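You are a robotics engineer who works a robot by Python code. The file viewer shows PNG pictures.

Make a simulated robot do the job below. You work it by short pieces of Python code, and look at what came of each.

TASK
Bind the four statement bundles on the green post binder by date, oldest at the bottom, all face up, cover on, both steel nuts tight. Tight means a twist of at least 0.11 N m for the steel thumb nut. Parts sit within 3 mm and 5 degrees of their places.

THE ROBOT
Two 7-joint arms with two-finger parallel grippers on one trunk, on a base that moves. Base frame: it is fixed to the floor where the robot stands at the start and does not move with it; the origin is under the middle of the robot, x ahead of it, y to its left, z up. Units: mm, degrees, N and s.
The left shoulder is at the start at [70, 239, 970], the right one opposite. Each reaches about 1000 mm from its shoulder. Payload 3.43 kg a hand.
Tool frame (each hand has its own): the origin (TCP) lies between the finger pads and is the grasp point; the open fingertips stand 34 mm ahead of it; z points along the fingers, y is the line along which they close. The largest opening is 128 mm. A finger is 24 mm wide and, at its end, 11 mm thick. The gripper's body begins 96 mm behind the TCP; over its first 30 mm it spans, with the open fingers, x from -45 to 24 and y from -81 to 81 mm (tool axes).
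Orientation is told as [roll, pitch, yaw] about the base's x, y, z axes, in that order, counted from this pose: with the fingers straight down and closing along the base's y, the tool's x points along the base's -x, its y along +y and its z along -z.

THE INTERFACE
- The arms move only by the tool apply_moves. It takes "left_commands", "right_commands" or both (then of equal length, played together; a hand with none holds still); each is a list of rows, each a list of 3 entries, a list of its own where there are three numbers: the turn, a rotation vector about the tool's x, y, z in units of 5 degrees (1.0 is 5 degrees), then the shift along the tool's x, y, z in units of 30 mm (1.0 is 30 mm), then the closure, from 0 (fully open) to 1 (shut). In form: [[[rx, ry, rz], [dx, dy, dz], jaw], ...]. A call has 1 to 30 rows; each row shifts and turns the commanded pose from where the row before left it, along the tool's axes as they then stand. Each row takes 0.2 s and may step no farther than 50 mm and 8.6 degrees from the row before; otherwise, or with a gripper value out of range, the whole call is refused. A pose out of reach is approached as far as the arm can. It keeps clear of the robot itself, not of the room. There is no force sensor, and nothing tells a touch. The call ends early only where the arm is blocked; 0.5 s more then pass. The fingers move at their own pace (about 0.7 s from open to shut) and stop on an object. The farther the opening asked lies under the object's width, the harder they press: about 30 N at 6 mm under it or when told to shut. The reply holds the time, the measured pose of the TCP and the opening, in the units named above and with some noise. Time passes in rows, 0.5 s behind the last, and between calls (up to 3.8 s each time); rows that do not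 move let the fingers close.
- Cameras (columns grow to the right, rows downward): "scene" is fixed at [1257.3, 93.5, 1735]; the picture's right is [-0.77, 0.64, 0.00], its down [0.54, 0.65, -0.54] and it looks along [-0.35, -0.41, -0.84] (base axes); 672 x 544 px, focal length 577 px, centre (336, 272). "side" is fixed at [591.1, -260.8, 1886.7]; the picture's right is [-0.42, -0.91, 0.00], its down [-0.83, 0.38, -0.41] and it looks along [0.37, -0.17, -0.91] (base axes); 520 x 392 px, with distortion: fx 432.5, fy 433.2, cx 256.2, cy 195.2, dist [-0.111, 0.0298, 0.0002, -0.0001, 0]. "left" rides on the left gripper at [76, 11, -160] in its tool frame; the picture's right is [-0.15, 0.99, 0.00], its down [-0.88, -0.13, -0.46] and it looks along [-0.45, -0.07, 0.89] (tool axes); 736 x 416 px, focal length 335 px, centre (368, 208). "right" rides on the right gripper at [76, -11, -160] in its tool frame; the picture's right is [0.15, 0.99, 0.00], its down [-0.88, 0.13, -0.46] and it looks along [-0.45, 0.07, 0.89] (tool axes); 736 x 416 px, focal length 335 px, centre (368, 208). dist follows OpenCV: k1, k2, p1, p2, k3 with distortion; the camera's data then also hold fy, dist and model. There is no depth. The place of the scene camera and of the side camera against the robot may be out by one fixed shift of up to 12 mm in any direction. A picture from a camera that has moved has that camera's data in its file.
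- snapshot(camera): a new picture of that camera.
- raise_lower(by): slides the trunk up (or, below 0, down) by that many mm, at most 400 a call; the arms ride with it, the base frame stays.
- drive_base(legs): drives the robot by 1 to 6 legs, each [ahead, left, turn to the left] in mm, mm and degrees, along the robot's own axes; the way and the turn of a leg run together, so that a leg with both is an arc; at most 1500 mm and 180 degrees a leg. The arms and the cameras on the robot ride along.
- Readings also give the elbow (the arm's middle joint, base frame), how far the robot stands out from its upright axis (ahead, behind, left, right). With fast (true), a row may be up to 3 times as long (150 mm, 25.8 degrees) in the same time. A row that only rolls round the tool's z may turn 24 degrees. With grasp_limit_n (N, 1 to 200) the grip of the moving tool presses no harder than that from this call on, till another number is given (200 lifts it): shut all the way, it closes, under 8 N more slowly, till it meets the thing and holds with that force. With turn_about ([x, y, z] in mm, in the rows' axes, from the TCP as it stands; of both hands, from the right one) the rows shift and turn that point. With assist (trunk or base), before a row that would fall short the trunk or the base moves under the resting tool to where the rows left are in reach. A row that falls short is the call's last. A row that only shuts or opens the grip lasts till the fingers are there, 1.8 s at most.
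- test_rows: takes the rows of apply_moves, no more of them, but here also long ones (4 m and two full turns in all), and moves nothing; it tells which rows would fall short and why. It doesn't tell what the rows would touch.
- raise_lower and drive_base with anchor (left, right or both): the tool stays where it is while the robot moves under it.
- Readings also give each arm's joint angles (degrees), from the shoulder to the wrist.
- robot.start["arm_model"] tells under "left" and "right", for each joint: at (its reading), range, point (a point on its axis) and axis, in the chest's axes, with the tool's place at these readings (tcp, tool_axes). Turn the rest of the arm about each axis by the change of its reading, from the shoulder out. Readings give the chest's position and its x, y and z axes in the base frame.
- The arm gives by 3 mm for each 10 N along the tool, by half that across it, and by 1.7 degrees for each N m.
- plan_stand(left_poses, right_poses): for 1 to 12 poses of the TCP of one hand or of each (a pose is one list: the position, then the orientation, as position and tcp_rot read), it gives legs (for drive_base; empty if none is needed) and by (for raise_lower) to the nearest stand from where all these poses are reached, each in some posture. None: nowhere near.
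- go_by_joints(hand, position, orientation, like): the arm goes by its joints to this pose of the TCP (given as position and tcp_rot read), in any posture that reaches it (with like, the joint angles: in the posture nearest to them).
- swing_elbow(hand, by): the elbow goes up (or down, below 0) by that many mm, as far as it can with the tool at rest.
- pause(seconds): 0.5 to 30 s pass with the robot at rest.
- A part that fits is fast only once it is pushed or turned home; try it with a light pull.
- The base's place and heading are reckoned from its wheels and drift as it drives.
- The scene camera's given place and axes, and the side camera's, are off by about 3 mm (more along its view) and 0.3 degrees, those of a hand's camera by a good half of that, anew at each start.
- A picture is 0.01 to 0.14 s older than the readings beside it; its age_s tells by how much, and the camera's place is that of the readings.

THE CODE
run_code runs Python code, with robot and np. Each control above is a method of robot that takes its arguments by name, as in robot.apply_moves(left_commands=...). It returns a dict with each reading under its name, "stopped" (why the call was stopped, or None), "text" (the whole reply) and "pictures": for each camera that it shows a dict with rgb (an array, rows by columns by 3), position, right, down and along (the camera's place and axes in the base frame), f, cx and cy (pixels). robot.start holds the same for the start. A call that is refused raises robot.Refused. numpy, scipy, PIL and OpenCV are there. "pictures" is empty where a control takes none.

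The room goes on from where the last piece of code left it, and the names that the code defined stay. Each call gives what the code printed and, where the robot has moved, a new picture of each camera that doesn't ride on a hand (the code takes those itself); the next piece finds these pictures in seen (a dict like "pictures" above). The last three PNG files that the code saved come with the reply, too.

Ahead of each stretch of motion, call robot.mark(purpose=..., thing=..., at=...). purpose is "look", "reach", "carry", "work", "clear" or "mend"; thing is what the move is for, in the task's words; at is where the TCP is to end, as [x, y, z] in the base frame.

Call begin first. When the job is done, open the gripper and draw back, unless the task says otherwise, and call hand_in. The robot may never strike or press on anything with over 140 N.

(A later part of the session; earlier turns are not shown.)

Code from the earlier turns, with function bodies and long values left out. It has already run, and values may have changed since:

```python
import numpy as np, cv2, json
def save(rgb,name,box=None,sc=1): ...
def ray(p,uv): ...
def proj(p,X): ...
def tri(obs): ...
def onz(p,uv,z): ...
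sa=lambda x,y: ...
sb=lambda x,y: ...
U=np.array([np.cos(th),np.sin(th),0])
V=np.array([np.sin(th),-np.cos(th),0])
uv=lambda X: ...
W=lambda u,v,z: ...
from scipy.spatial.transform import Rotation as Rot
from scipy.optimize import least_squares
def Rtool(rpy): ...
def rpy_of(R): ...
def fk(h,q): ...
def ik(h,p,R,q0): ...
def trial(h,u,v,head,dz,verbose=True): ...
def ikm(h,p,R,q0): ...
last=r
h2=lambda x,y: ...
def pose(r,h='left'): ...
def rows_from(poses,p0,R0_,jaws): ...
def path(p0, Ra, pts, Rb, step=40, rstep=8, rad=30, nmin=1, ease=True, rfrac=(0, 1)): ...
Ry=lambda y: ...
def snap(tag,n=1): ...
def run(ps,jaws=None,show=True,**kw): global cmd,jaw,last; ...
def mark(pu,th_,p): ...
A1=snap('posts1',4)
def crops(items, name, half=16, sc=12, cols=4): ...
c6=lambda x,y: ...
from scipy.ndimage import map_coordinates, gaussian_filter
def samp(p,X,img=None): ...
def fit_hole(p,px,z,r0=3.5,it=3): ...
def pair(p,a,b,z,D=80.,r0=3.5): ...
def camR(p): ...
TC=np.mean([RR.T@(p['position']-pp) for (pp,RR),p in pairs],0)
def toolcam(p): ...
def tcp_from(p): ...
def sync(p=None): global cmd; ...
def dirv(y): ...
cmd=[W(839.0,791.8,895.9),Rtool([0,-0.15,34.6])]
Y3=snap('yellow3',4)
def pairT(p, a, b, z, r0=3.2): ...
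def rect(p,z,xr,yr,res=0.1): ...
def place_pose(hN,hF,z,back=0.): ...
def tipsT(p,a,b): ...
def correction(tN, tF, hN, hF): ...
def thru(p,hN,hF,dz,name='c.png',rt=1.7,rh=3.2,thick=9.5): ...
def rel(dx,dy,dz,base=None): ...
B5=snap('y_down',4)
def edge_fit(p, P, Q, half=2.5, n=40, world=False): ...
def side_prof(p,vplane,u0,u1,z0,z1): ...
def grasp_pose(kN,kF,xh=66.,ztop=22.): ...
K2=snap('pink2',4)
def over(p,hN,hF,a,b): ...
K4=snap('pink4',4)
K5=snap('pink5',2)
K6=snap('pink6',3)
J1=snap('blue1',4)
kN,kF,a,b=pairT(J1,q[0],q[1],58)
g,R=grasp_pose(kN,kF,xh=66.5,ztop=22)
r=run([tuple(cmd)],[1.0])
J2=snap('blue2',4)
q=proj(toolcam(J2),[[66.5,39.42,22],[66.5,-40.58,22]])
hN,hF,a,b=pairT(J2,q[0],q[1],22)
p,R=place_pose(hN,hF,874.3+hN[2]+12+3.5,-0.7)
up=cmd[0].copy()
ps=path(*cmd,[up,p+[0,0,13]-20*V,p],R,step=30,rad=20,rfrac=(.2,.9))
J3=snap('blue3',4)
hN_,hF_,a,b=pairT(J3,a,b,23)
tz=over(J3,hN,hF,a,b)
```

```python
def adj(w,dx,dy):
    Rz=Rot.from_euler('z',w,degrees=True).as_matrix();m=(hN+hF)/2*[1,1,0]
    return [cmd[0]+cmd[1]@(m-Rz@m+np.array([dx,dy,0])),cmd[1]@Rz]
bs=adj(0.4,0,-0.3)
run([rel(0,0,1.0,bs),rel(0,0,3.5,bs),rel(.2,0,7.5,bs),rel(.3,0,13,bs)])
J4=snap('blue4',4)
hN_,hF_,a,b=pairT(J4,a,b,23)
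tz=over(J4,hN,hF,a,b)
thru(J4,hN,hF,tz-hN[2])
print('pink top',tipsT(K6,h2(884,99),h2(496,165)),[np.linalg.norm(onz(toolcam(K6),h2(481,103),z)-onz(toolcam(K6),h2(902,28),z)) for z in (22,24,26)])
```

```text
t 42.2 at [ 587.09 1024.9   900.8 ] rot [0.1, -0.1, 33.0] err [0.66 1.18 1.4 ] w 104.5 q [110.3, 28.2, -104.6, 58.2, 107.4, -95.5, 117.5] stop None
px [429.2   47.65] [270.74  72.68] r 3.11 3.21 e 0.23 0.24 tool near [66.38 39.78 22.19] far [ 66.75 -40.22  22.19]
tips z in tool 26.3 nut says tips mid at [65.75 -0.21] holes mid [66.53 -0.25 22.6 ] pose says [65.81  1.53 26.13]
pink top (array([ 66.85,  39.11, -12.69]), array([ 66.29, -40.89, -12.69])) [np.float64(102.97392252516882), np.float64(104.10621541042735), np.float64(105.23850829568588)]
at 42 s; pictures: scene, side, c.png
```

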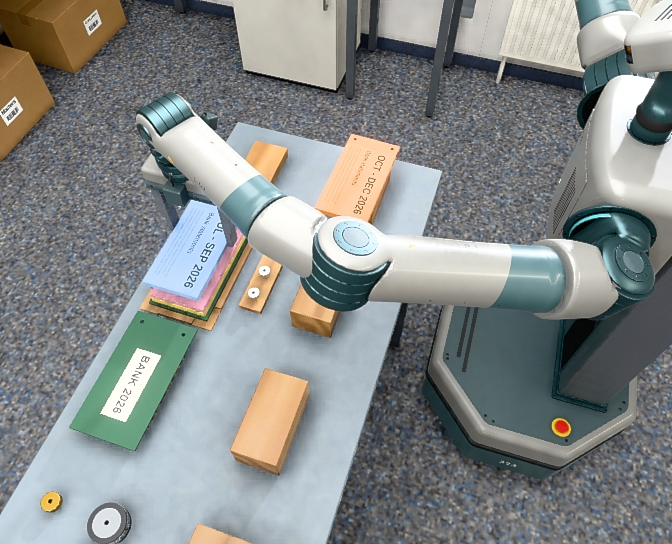

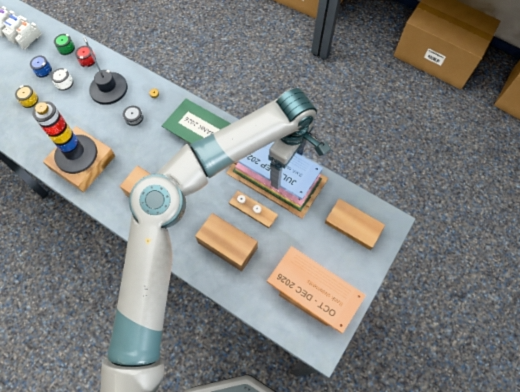

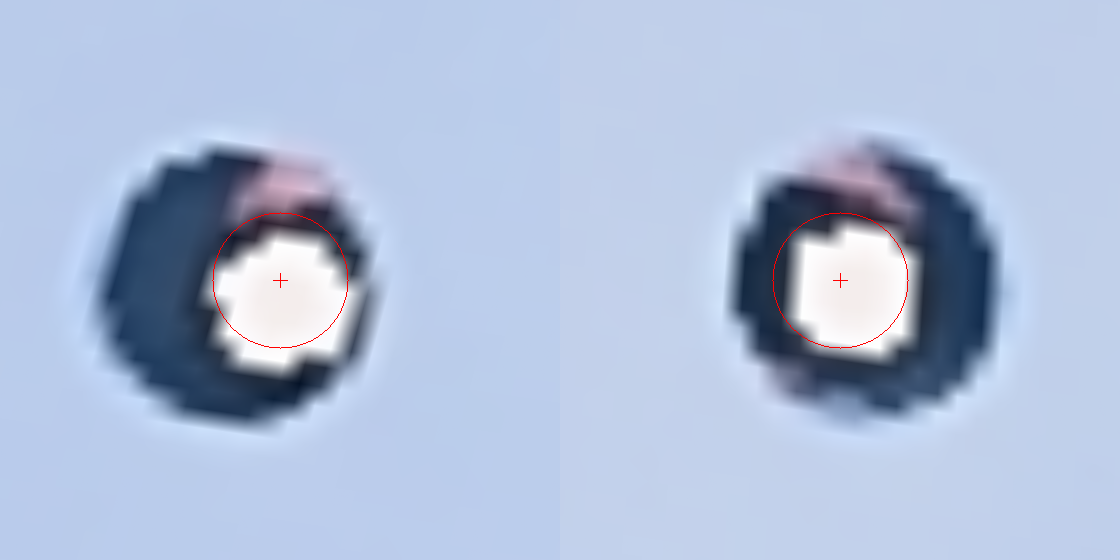

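```python
run([rel(-0.2,0.2,z) for z in (6,15,23,28)])
J5=snap('blue5',2)
mark('clear','JUL - SEP 2026 statement bundle',cmd[0]+[0,0,30])
run([tuple(cmd)],[0.0])
J6=snap('blue6',3);save(np.vstack([J5['rgb'][:200],J6['rgb'][:200]]),'l0.png',None,2)
print([uv(onz(A1,h2(*q),874)) for q in ((1112,216),(1385,183),(1136,3),(1440,3))])
up=cmd[0].copy();up[2]=932
ps=path(*cmd,[up,W(338,793,932)],Ry(30.5),step=36,rad=36,rfrac=(.3,1))
ps2=path(*ps[-1],[W(338,793,896)],Ry(30.5),step=20)
print(robot.test_rows(left_commands=rows_from(ps+ps2,*cmd,[0]*99))['text'])
```

```text
t 43.5 at [ 587.46 1023.01  871.2 ] rot [0.1, -0.2, 33.0] err [ 0.83 -0.52 -0.2 ] w 104.5 q [108.5, 29.3, -105.6, 61.0, 106.9, -92.4, 118.8] stop None
t 44.2 at [ 587.7  1022.81  871.6 ] rot [0.1, -0.2, 33.0] err [ 1.07 -0.72  0.2 ] w 127.6 q [108.5, 29.3, -105.6, 60.9, 106.9, -92.4, 118.7] stop None
[array([464.58, 849.39, 874.  ]), array([467.22, 746.6 , 874.  ]), array([392.55, 848.89, 874.  ]), array([407.72, 745.04, 874.  ])]
every row is in reach
at 44 s; pictures: scene, side, l0.png
```

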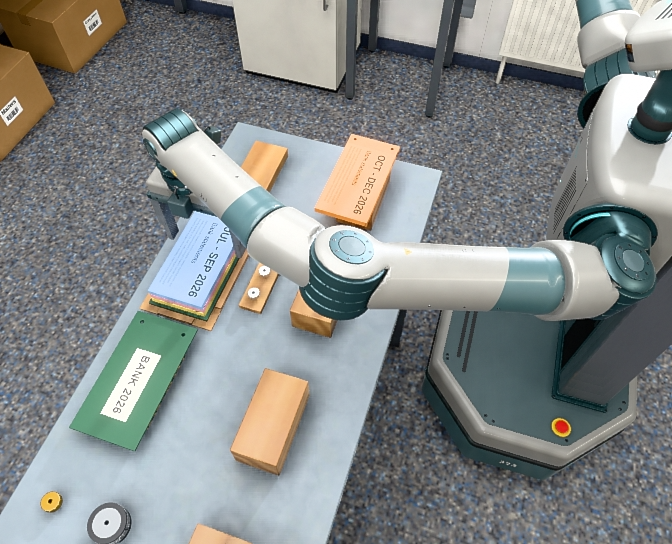

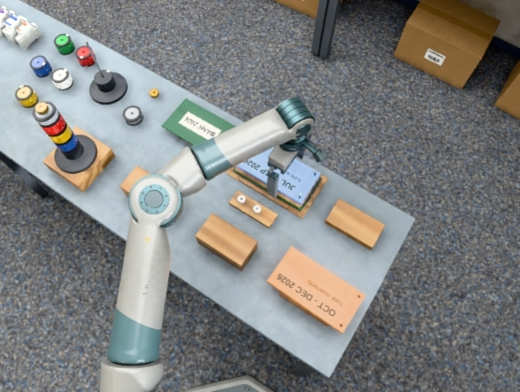

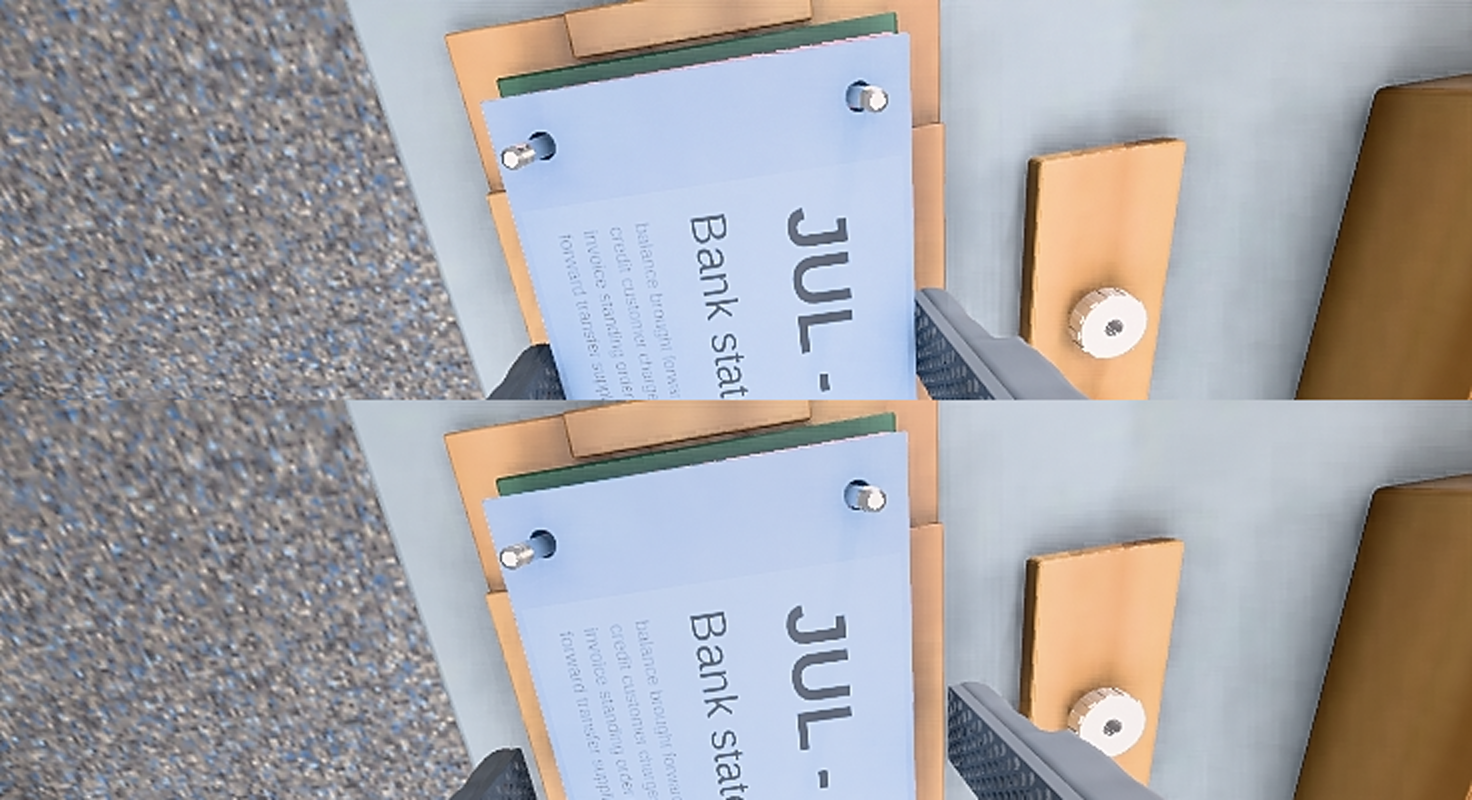

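```python
mark('reach','OCT - DEC 2026 statement bundle',W(336,795,896))
ps=path(*cmd,[up,W(336,795,932)],Ry(31.2),step=36,rad=36,rfrac=(.3,1))
run(ps)
O1=snap('or1',4);save(O1['rgb'],'l1.png',None,2)
print(last['left_elbow'],last['chest position'])
def find_holes(p,z,guess):
    t=toolcam(p);out=[]
    for gq in guess:
        im=rect(p,z,(gq[0]-9,gq[0]+9),(gq[1]-9,gq[1]+9),0.2).astype(float)
        d=np.linalg.norm(im-np.median(im.reshape(-1,3),0),axis=2)
        k=np.zeros((33,33));cv2.circle(k,(16,16),16,1,-1)
        sc_=cv2.filter2D(np.minimum(d,60),-1,k,borderType=cv2.BORDER_CONSTANT);i,j=np.unravel_index(sc_.argmax(),sc_.shape)
        out.append(proj(t,[gq[0]+9-i*.2,gq[1]-9+j*.2,z])[0])
    return out
q=find_holes(O1,58,[(66,39.5),(66,-40.5)])
kN,kF,a,b=pairT(O1,q[0],q[1],58)
thru(O1,kN,kF,0,'d.png')
```

```text
t 47.1 at [337.43 796.45 930.  ] rot [-0.2, -0.1, 31.5] err [ 1.43  1.45 -2.  ] w 127.6 q [121.4, 21.1, -99.6, 104.3, 118.5, -85.4, 167.2] stop None
[929.9, -231.1, 1180.7] [391.4, -87.4, 969.9]
px [423.7   45.68] [288.98  65.6 ] r 3.22 3.17 e 0.11 0.13 tool near [66.15 42.11 56.1 ] far [ 67.29 -37.89  56.1 ]
at 47 s; pictures: scene, side, l1.png, d.png
```

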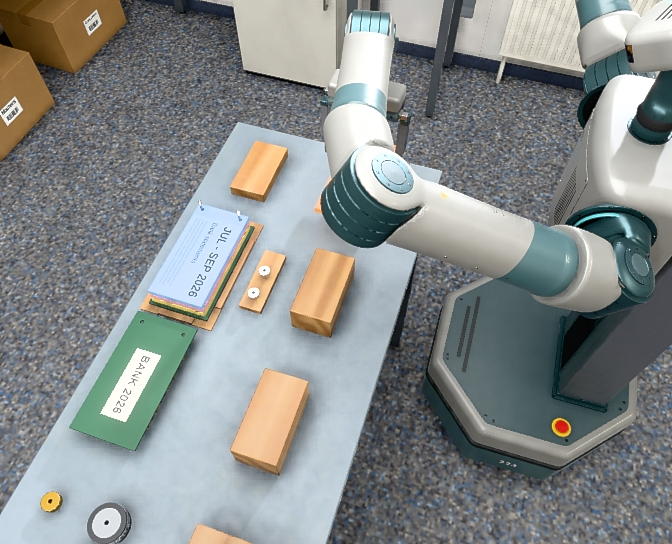

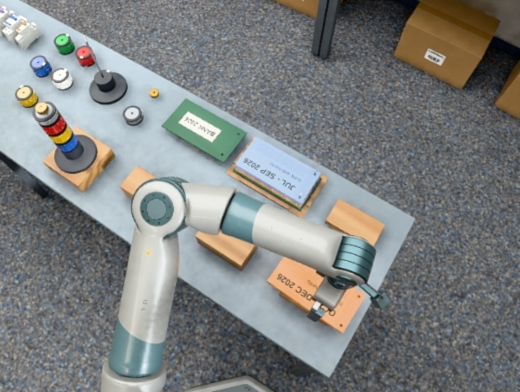

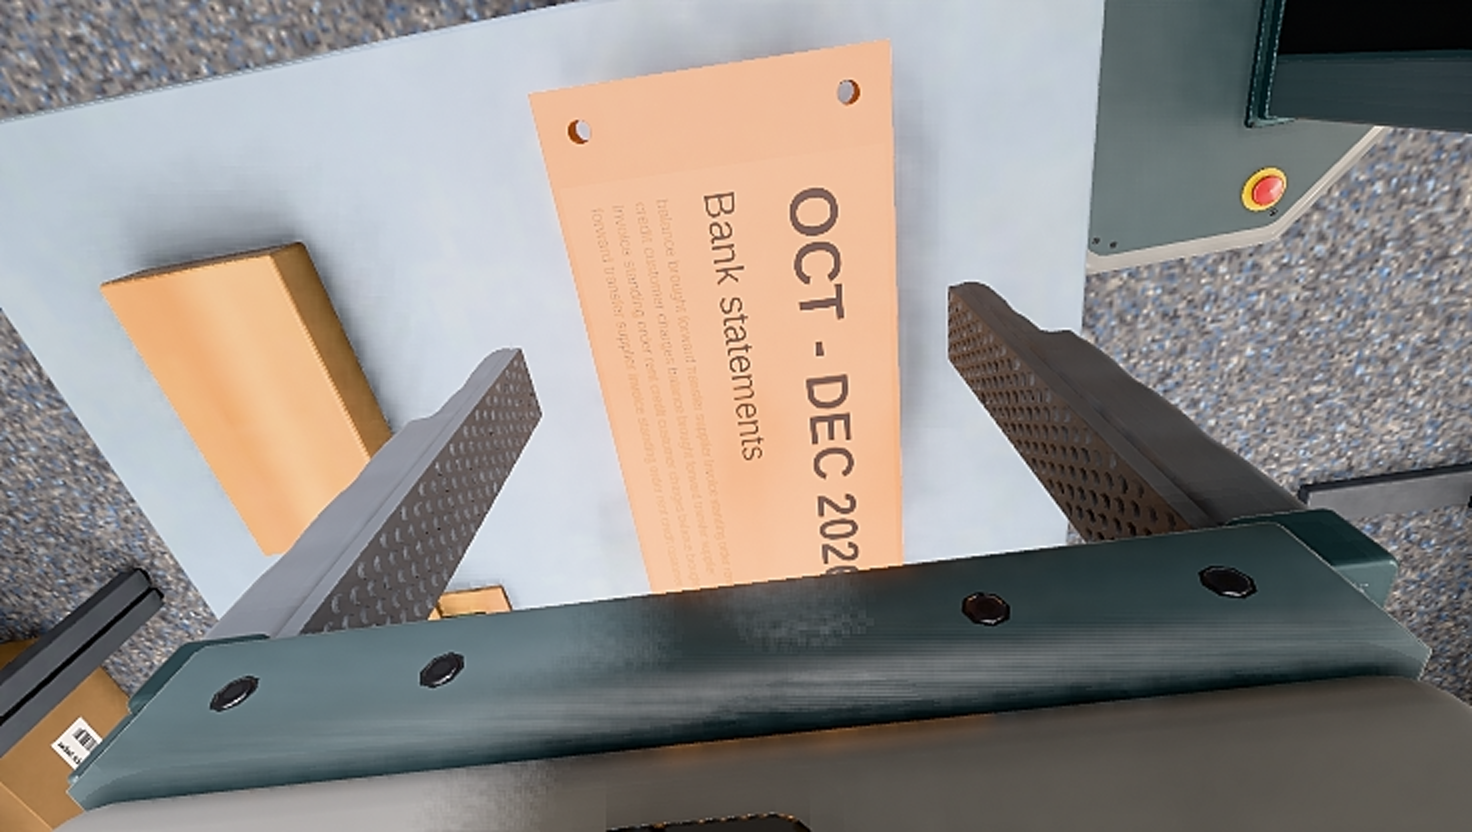

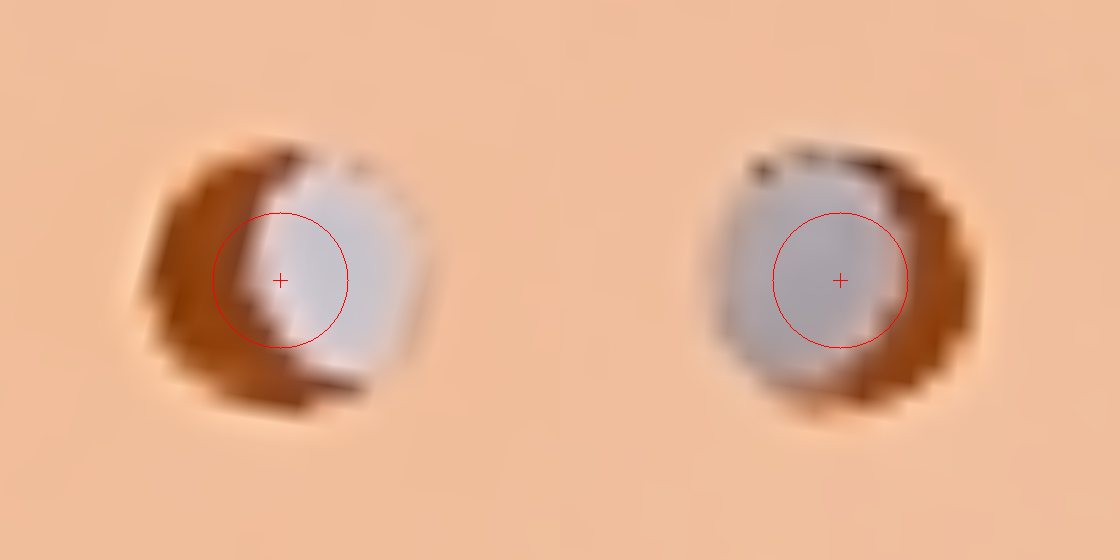

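```python
g,R=grasp_pose(kN,kF,xh=66.5,ztop=21.5)
mark('reach','OCT - DEC 2026 statement bundle',g)
run(path(*cmd,[g+[0,0,18],g],R,step=16,rad=10,rfrac=(0,.6)))
r=run([tuple(cmd)],[1.0])
O2=snap('or2',4)
q=find_holes(O2,22,[(66.5,39.42),(66.5,-40.58)])
hN,hF,a,b=pairT(O2,q[0],q[1],22)
assert 102<r['left_width']<107 and 19<hN[2]<26
p,R=place_pose(hN,hF,874.3+hN[2]+12+3.5,-0.3)
print(uv(p),rpy_of(R))
mark('carry','OCT - DEC 2026 statement bundle',place_pose(hN,hF,884)[0])
up=cmd[0].copy();up[2]=927
ps=path(*cmd,[up,p+[0,0,13]-14*V-14*U,p],R,step=30,rad=20,rfrac=(.2,.9))
run(ps)
O3=snap('or3',4);save(O3['rgb'],'l1.png',None,2)
hN_,hF_,a,b=pairT(O3,a,b,23)
tz=over(O3,hN,hF,a,b)
thru(O3,hN,hF,tz-hN[2])
```

```text
turn 0.82 shift [ 0.22  1.74 34.6 ]
t 48.3 at [335.88 794.4  897.9 ] rot [0.0, -0.3, 30.5] err [0.07 1.15 0.5 ] w 127.6 q [118.9, 21.2, -100.8, 106.8, 115.6, -83.1, 168.0] stop None
t 49.5 at [335.69 794.52 897.6 ] rot [-0.1, -0.3, 30.5] err [-0.12  1.26  0.2 ] w 104.5 q [118.9, 21.2, -100.8, 106.8, 115.6, -83.0, 168.0] stop None
px [427.69  49.  ] [270.83  74.78] r 3.20 3.18 e 0.10 0.10 tool near [65.82 39.2  23.43] far [ 65.72 -40.8   23.43]
[ 586.36 1022.91  913.23] [ 0.    0.   32.65]
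t 52.7 at [ 587.78 1022.5   912.3 ] rot [-0.2, 0.0, 32.4] err [ 1.41 -0.41 -0.93] w 104.5 q [111.9, 28.1, -105.5, 58.2, 108.6, -95.7, 117.0] stop None
px [427.89  48.88] [270.95  74.81] r 3.14 3.24 e 0.19 0.14 tool near [65.87 39.29 23.33] far [ 65.7  -40.71  23.33]
tips z in tool 39.3 nut says tips mid at [65.52 -1.51] holes mid [65.77 -0.8  23.43] pose says [65.17 -2.79 39.21]
at 53 s; pictures: scene, side, l1.png, c.png
```

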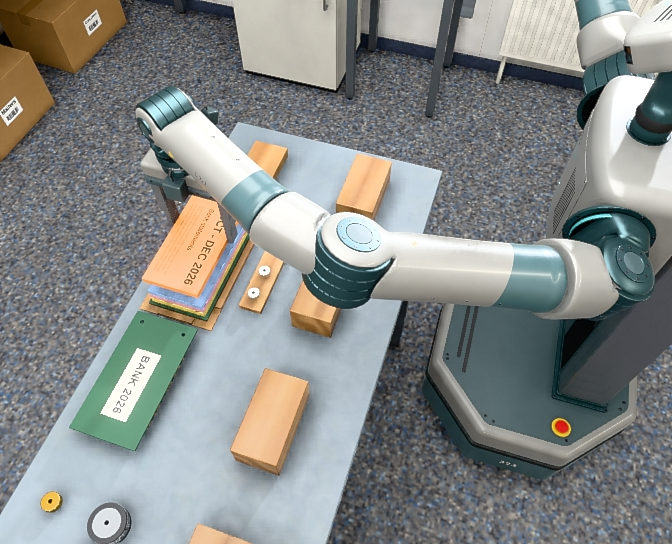

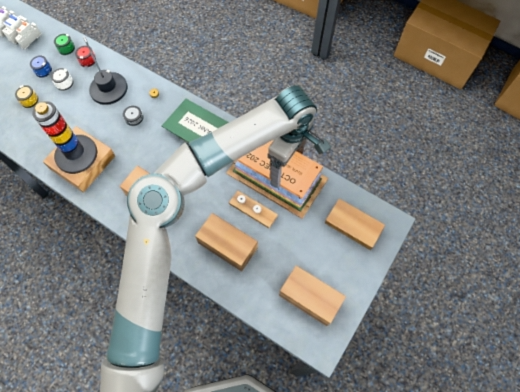

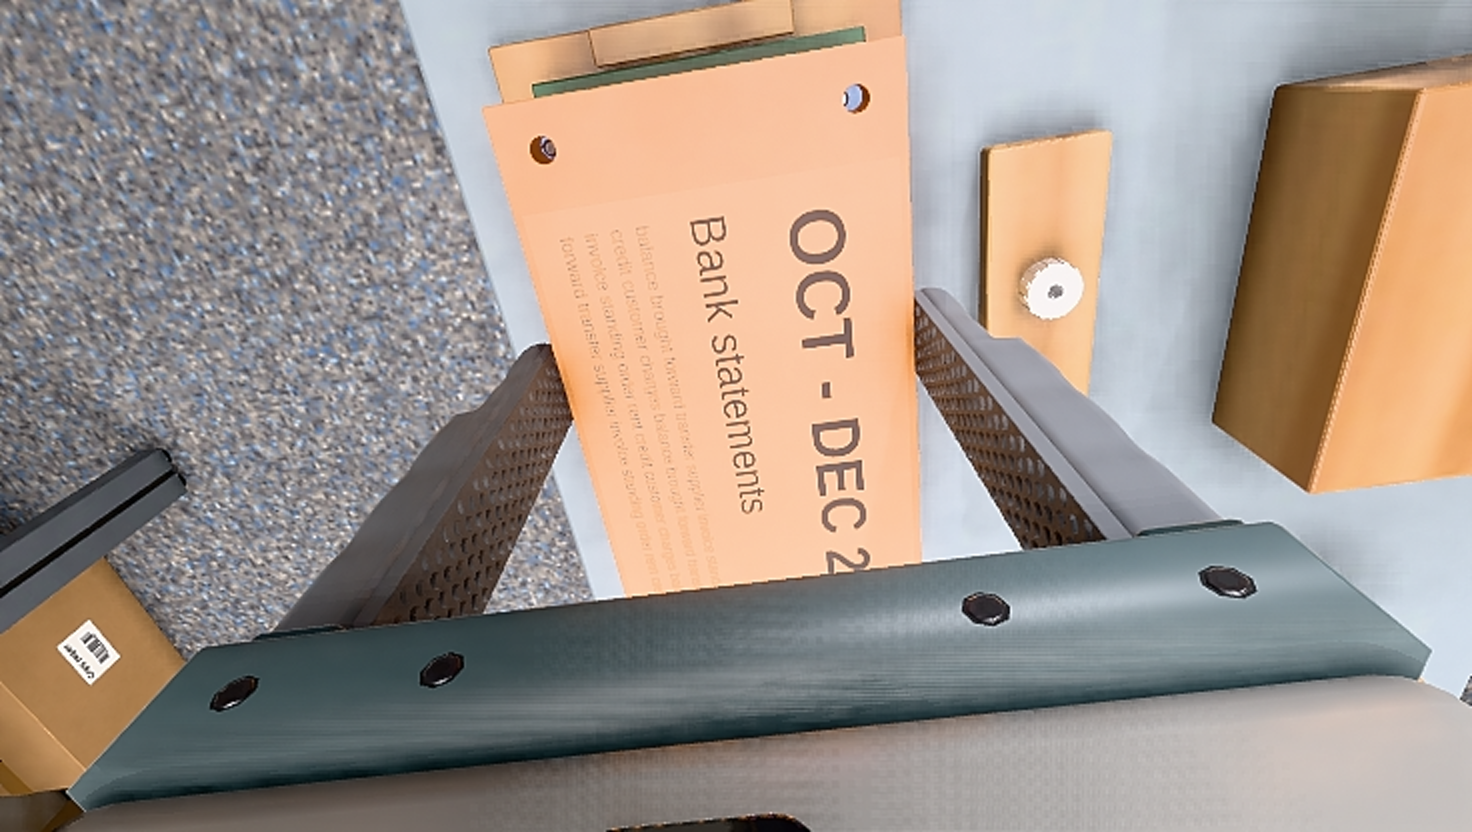

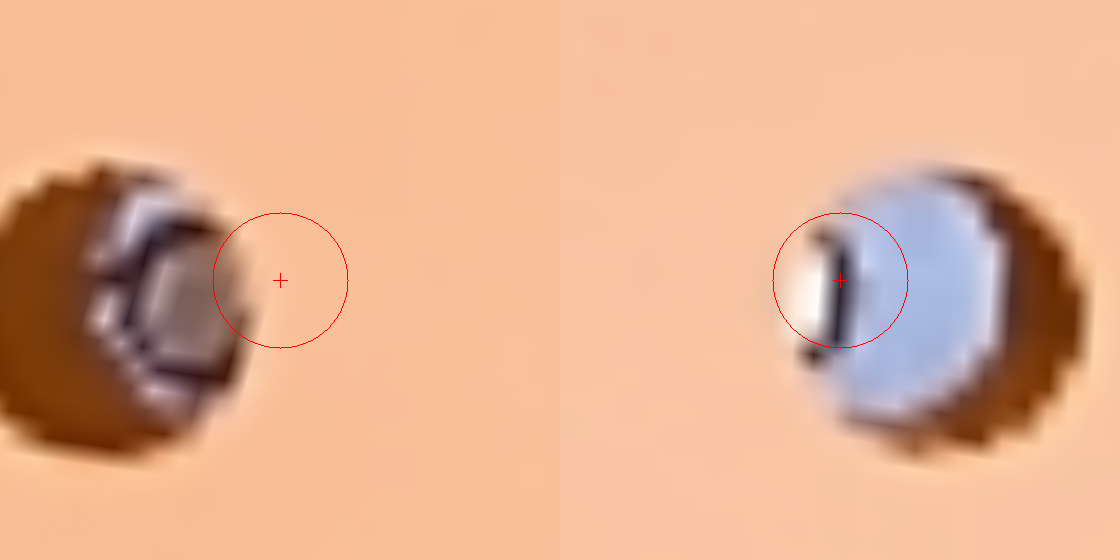

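```python
run([rel(-0.3,-1.6,0.5),rel(-0.3,-1.6,2)])
O4=snap('or4',4)
tz=over(O4,hN,hF,a,b)
thru(O4,hN,hF,14)
```

```text
t 53.5 at [ 587.31 1023.98  912.  ] rot [-0.3, 0.0, 32.4] err [ 0.64 -0.53  0.77] w 104.5 q [111.6, 27.9, -105.5, 57.7, 108.5, -95.6, 116.6] stop None
tips z in tool 37.4 nut says tips mid at [66.29  0.75] holes mid [65.77 -0.8  23.43] pose says [66.41  0.03 37.38]
at 54 s; pictures: scene, side, c.png
```

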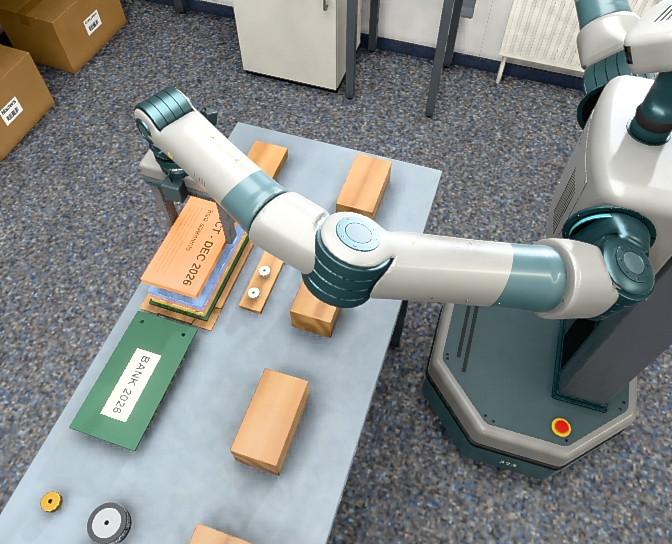

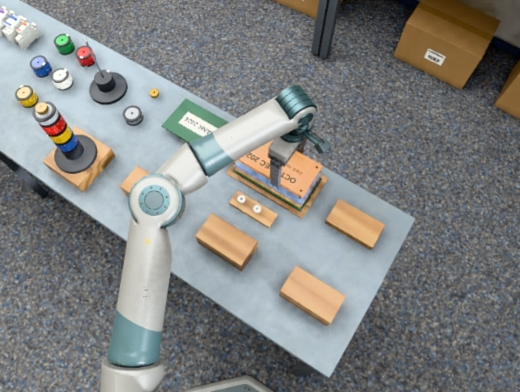

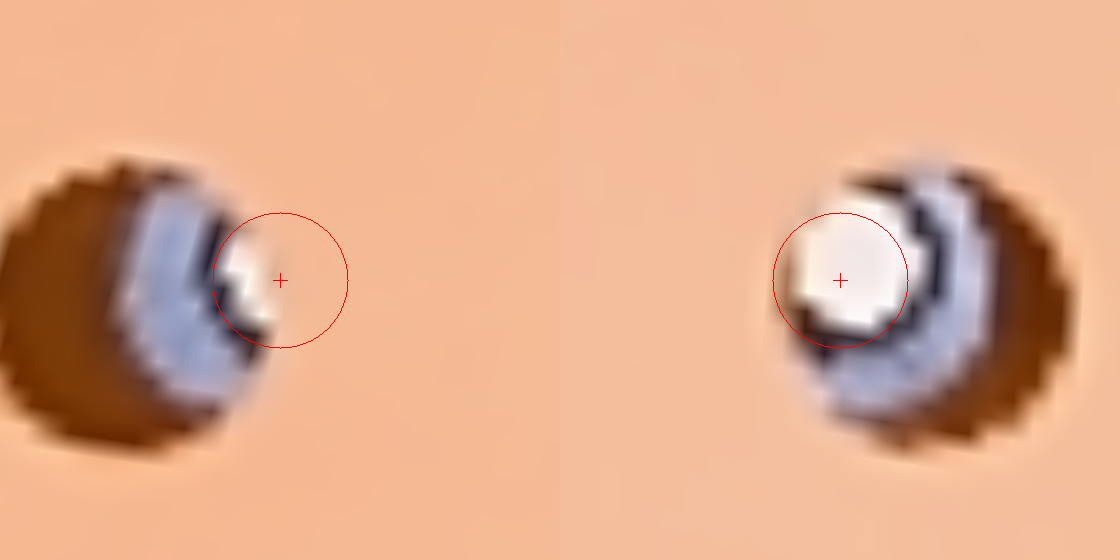

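```python
print('blue top',tipsT(J6,h2(876,97),h2(511,157)),[np.linalg.norm(onz(toolcam(J6),h2(482,100),z)-onz(toolcam(J6),h2(907,31),z)) for z in (22,24,26)])
run([rel(0.6,0.3,z) for z in (1.5,4,8,15,22,27)])
O5=snap('or5',4);save(O5['rgb'],'l1.png',None,2)
```

```text
blue top (array([66.89, 39.38, -2.69]), array([ 66.77, -40.62,  -2.69])) [np.float64(103.6595000108566), np.float64(104.79933145044328), np.float64(105.93916289002996)]
t 55.1 at [ 586.88 1024.3   893.5 ] rot [-1.1, 0.3, 32.6] err [0.8  0.09 9.27] w 104.6 q [110.1, 29.1, -105.0, 60.0, 107.4, -93.3, 118.0] stop None
at 55 s; pictures: scene, side, l1.png
```

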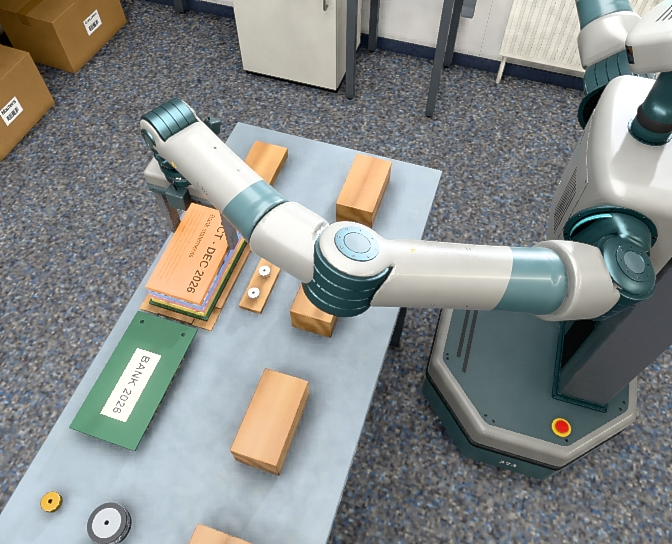

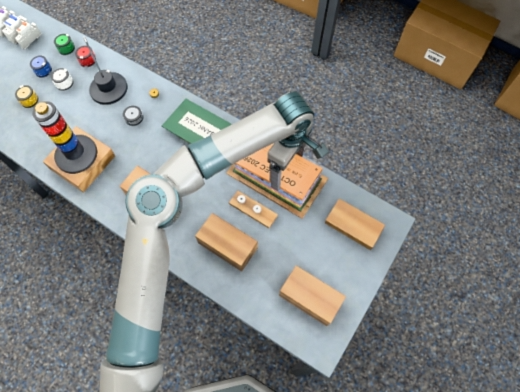

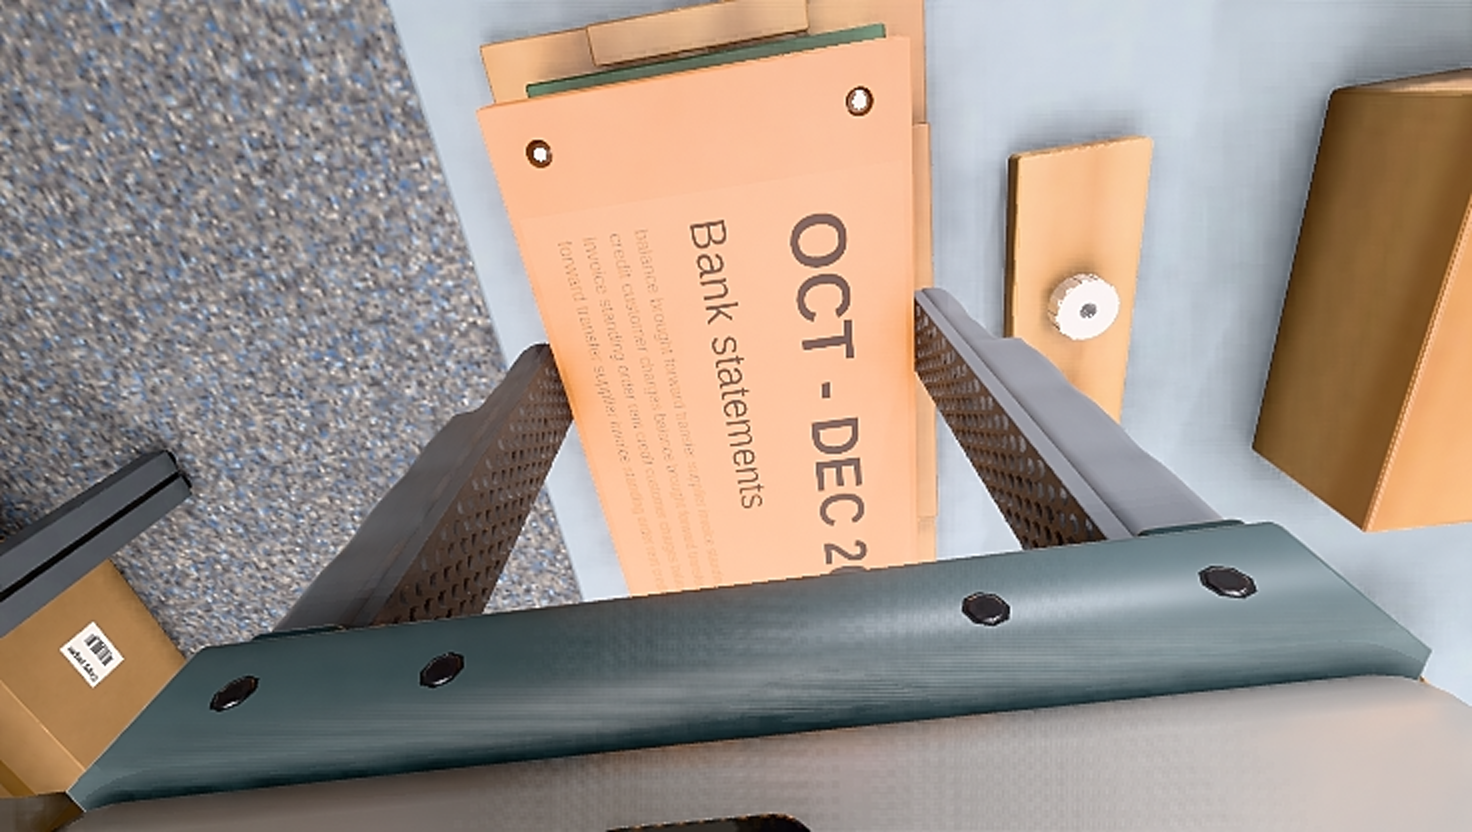

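```python
hN5,hF5,a5,b5=pairT(O5,h2(859,100),h2(539,153),21)
thru(O5,hN5,hF5,0)
def bundle_pose(p,z0,verbose=True):
    # fit the two long edges and get the pitch of the top face from their convergence
    t=toolcam(p);out=[]
    for y in (52,-53):
        for x0,x1 in ((74,25),(-25,-75)):
            E=edge_fit(p,[x0,y,z0],[x1,y,z0],half=4,n=30);out.append((np.mean(E[:,0]),np.median(E[:,1])))
    w1=out[0][1]-out[2][1];w2=out[1][1]-out[3][1]
    if verbose: print('edges',np.round(out,2).tolist(),'widths %.2f %.2f'%(w1,w2),'z %.1f %.1f'%tuple(TC[2]+(z0-TC[2])*104.8/w for w in (w1,w2)))
for p in (Y3,K2,J2,O2,O3,O4,O5): print(p['tag']);bundle_pose(p,22.5)
save(seen['scene']['rgb'],'a.png',(120,170,300,350),6)
```

```text
px [429.25  50.31] [269.12  76.49] r 3.22 3.21 e 0.07 0.09 tool near [65.36 39.28 19.37] far [ 65.29 -40.72  19.37]
yellow3
edges [[49.5, 51.95], [-50.0, 51.73], [49.5, -53.12], [-50.0, -53.25]] widths 105.08 104.97 z 22.0 22.2
pink2
edges [[49.5, 51.43], [-50.0, 51.88], [49.5, -53.25], [-50.0, -52.52]] widths 104.68 104.40 z 22.7 23.2
blue2
edges [[49.5, 52.13], [-50.0, 51.45], [49.5, -52.87], [-50.0, -52.95]] widths 105.00 104.40 z 22.2 23.2
or2
edges [[49.5, 51.5], [-50.0, 51.5], [49.5, -52.8], [-50.0, -52.55]] widths 104.30 104.05 z 23.4 23.8
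or3
edges [[49.5, 51.5], [-50.0, 51.8], [49.5, -52.85], [-50.0, -52.5]] widths 104.35 104.30 z 23.3 23.4
or4
edges [[49.5, 52.75], [-50.0, 53.28], [49.5, -52.85], [-50.0, -52.52]] widths 105.60 105.80 z 21.1 20.8
or5
edges [[49.5, 52.18], [-50.0, 50.68], [49.5, -53.92], [-50.0, -51.52]] widths 106.10 102.20 z 20.3 27.1
at 55 s; pictures: c.png, a.png
```

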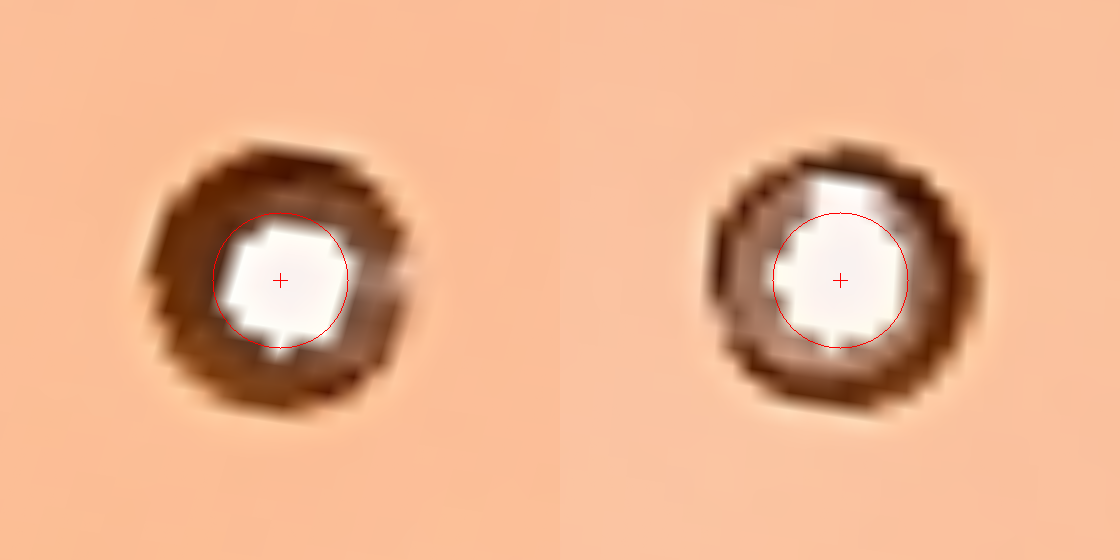

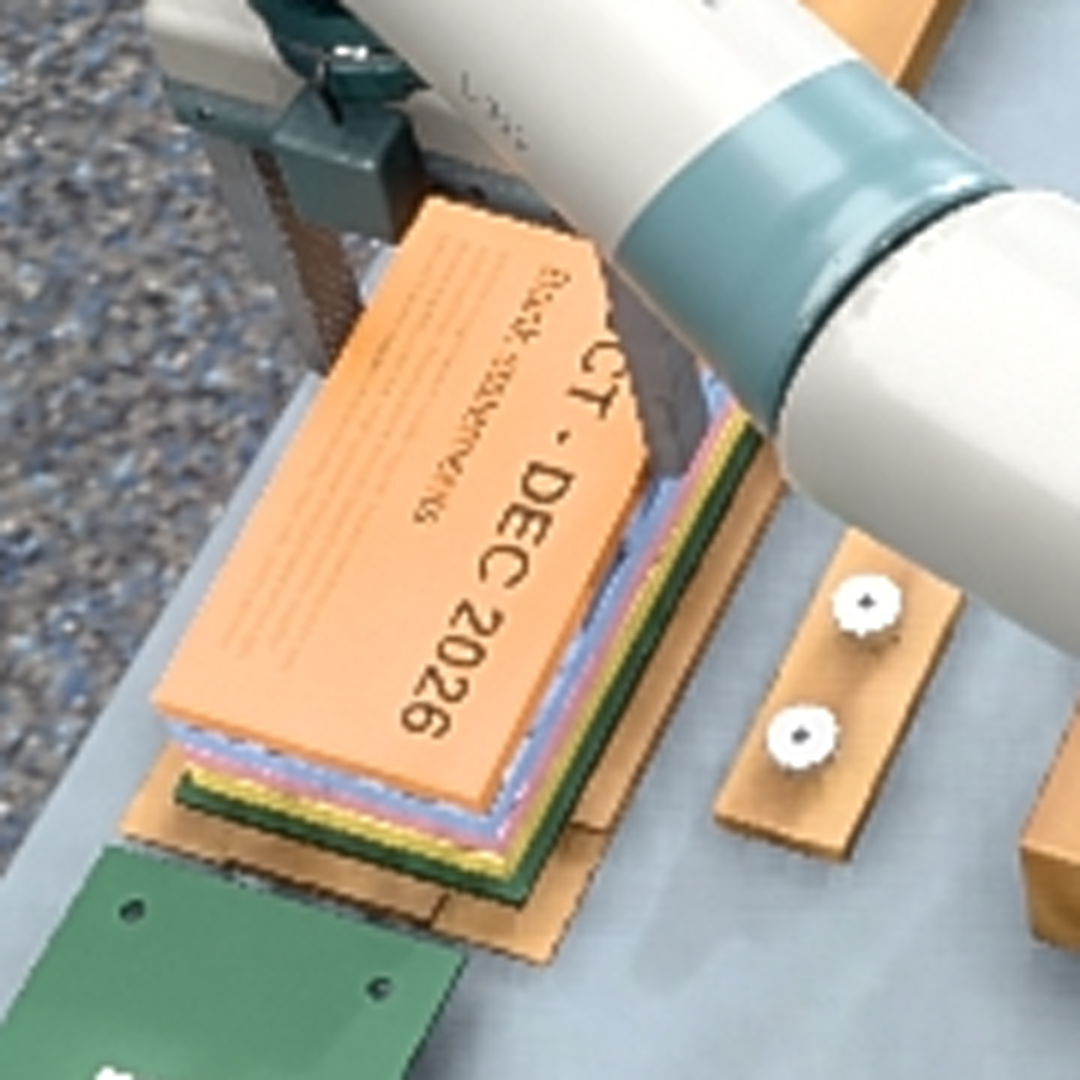

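```python
mark('mend','OCT - DEC 2026 statement bundle',cmd[0]+[0,0,12])
run([rel(0,0,-6),rel(0,0,-11.5)])
O6=snap('or6',4);save(O6['rgb'],'l1.png',None,2)
hN6,hF6,a6,b6=pairT(O6,a5,b5,20)
bundle_pose(O6,22.5)
thru(O6,hN6,hF6,1.5)
print(uv(tcp_from(O6)[0]),rpy_of(tcp_from(O6)[1]))
```

```text
t 56.0 at [ 586.16 1023.37  895.6 ] rot [0.0, -0.1, 32.6] err [ 0.09 -0.84 -0.13] w 104.5 q [110.3, 28.6, -105.0, 59.3, 107.5, -94.7, 117.8] stop None
px [429.34  50.35] [269.1   76.54] r 3.21 3.24 e 0.08 0.05 tool near [65.34 39.3  19.23] far [ 65.28 -40.7   19.23]
edges [[49.5, 54.78], [-50.0, 55.2], [49.5, -53.95], [-50.0, -51.62]] widths 108.72 106.82 z 15.9 19.0
[ 587.38 1022.77  895.66] [ 0.   -0.26 32.61]
at 56 s; pictures: scene, side, l1.png, c.png
```

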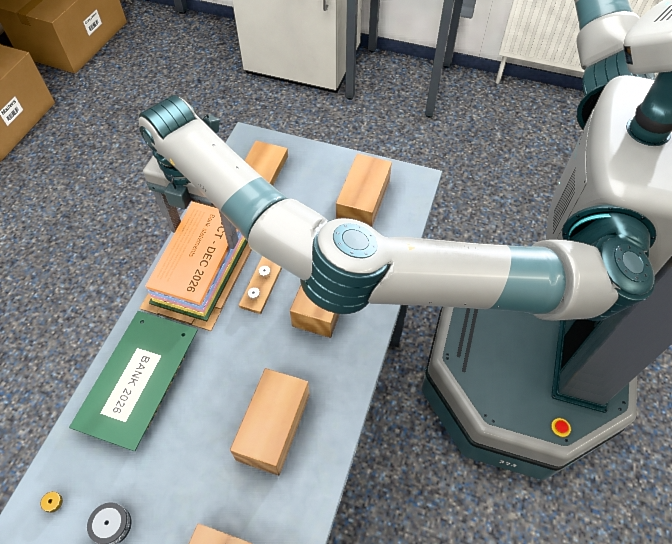

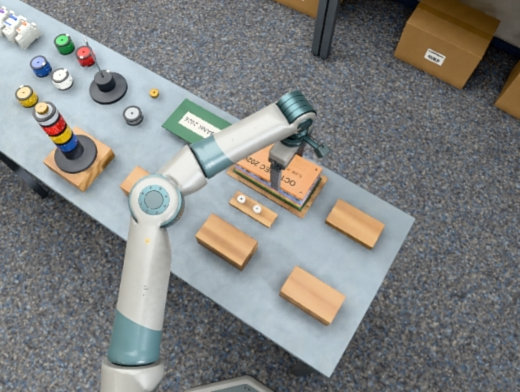

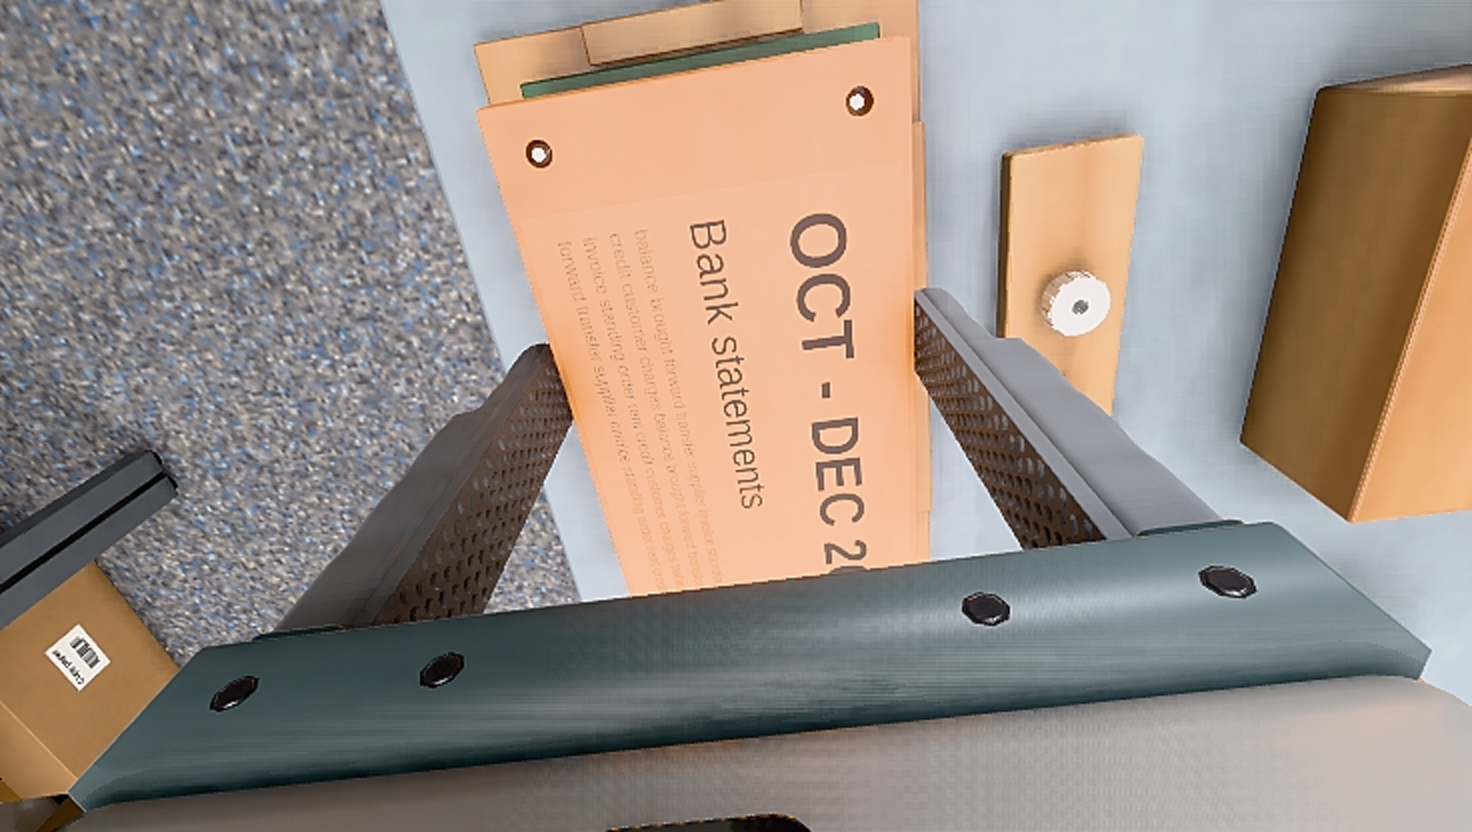

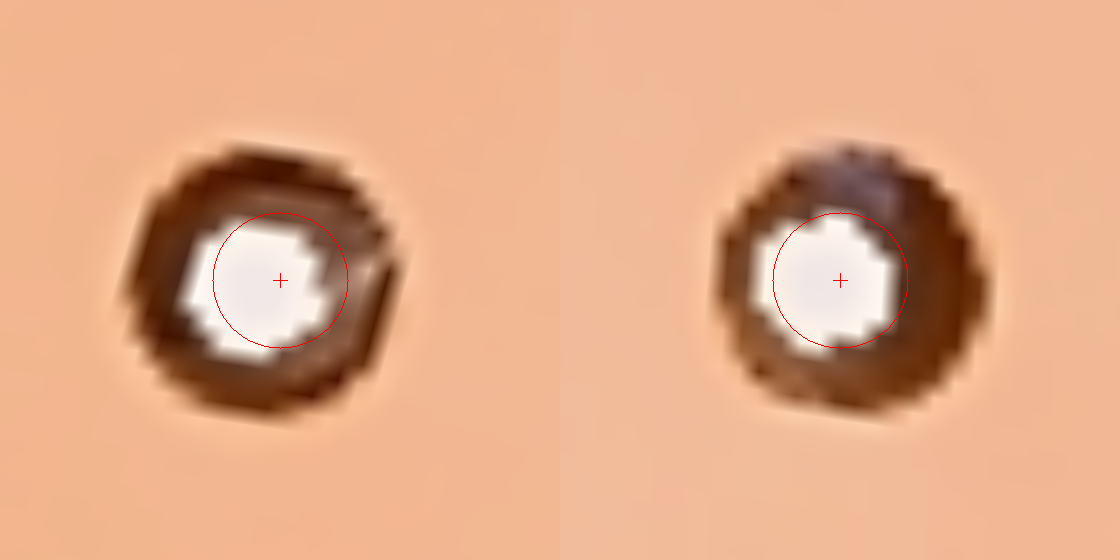

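```python
def inhand(pref,zref,p,x0=None,yr=(-48,47),xr=(-70,58)):
    xs,ys=np.meshgrid(np.arange(xr[0],xr[1],.6),np.arange(yr[0],yr[1],.6));X=np.stack([xs.ravel(),ys.ravel(),zref+0*xs.ravel()],1)
    def prep(q,sg):
        g=q['rgb'].astype(float).mean(2);g=gaussian_filter(g,sg)-gaussian_filter(g,sg*3);return g
    def sm(g,X):
        q=proj(toolcam(p),X);return map_coordinates(g,[q[:,1],q[:,0]],order=1,mode='nearest')
    x=np.zeros(6) if x0 is None else np.array(x0,float);c=np.array([0,0,zref+6.])
    for sg in (2.5,1.2,0.8):
        ga,gb=prep(pref,sg),prep(p,sg);ref=sm(ga,X)
        f=lambda x:sm(gb,Rot.from_rotvec(x[:3],degrees=True).apply(X-c)+c+x[3:])-ref
        x=least_squares(f,x,loss='soft_l1',f_scale=5,diff_step=None,x_scale=1,jac='3-point').x
    return x
print(inhand(O2,23.4,O4));xO=inhand(O2,23.4,O6,[0,3.5,0,0,0,0]);print(xO)
print([ (p['tag'],inhand(q,z,p)) for q,z,p in ((Y3,22.3,B5),(K2,23.1,K5),(J2,22.6,J5))])
```

```text
[ 0.01  0.01  0.    0.02 -0.   -0.02]
[ 0.04  3.67  0.06  0.05 -0.01 -0.03]
[('y_down', array([ 0.  ,  0.02,  0.  ,  0.  ,  0.  , -0.02])), ('pink5', array([ 0.01, -0.02,  0.  , -0.03,  0.  ,  0.05])), ('blue5', array([ 0.01,  0.01,  0.  ,  0.01,  0.  , -0.01]))]
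at 56 s; pictures: none, as the robot has not moved
```

```python
piv=np.array([65.7,-0.7,25.2]);b0=[cmd[0].copy(),cmd[1].copy()]
def tilt(f,d):
    Rt=Rot.from_euler('y',-3.67*f,degrees=True).as_matrix()
    return (b0[0]+b0[1]@(piv-Rt@piv+np.array(d)),b0[1]@Rt)
run([tilt(.4,[-.15,-.2,0]),tilt(.8,[-.3,-.4,0]),tilt(1,[-.4,-.5,0])])
O7=snap('or7',4)
hN7,hF7,a7,b7=pairT(O7,a5,b5,19.3)
print(inhand(O2,23.4,O7,xO))
print(uv(tcp_from(O7)[0]),rpy_of(tcp_from(O7)[1]))
thru(O7,hN7,hF7,1.5)
```

```text
t 57.0 at [ 585.8  1024.32  899.3 ] rot [-0.1, -3.8, 32.6] err [ 1.07 -0.4  -0.59] w 104.5 q [111.0, 27.0, -106.1, 58.9, 105.7, -96.0, 118.4] stop None
px [429.37  50.25] [269.1   76.55] r 3.22 3.22 e 0.12 0.05 tool near [65.38 39.31 19.19] far [ 65.28 -40.69  19.19]
[ 0.05  3.68  0.06  0.05 -0.01 -0.05]
[ 583.97 1023.27  898.82] [ 0.02 -3.69 32.51]
at 57 s; pictures: scene, side, c.png
```

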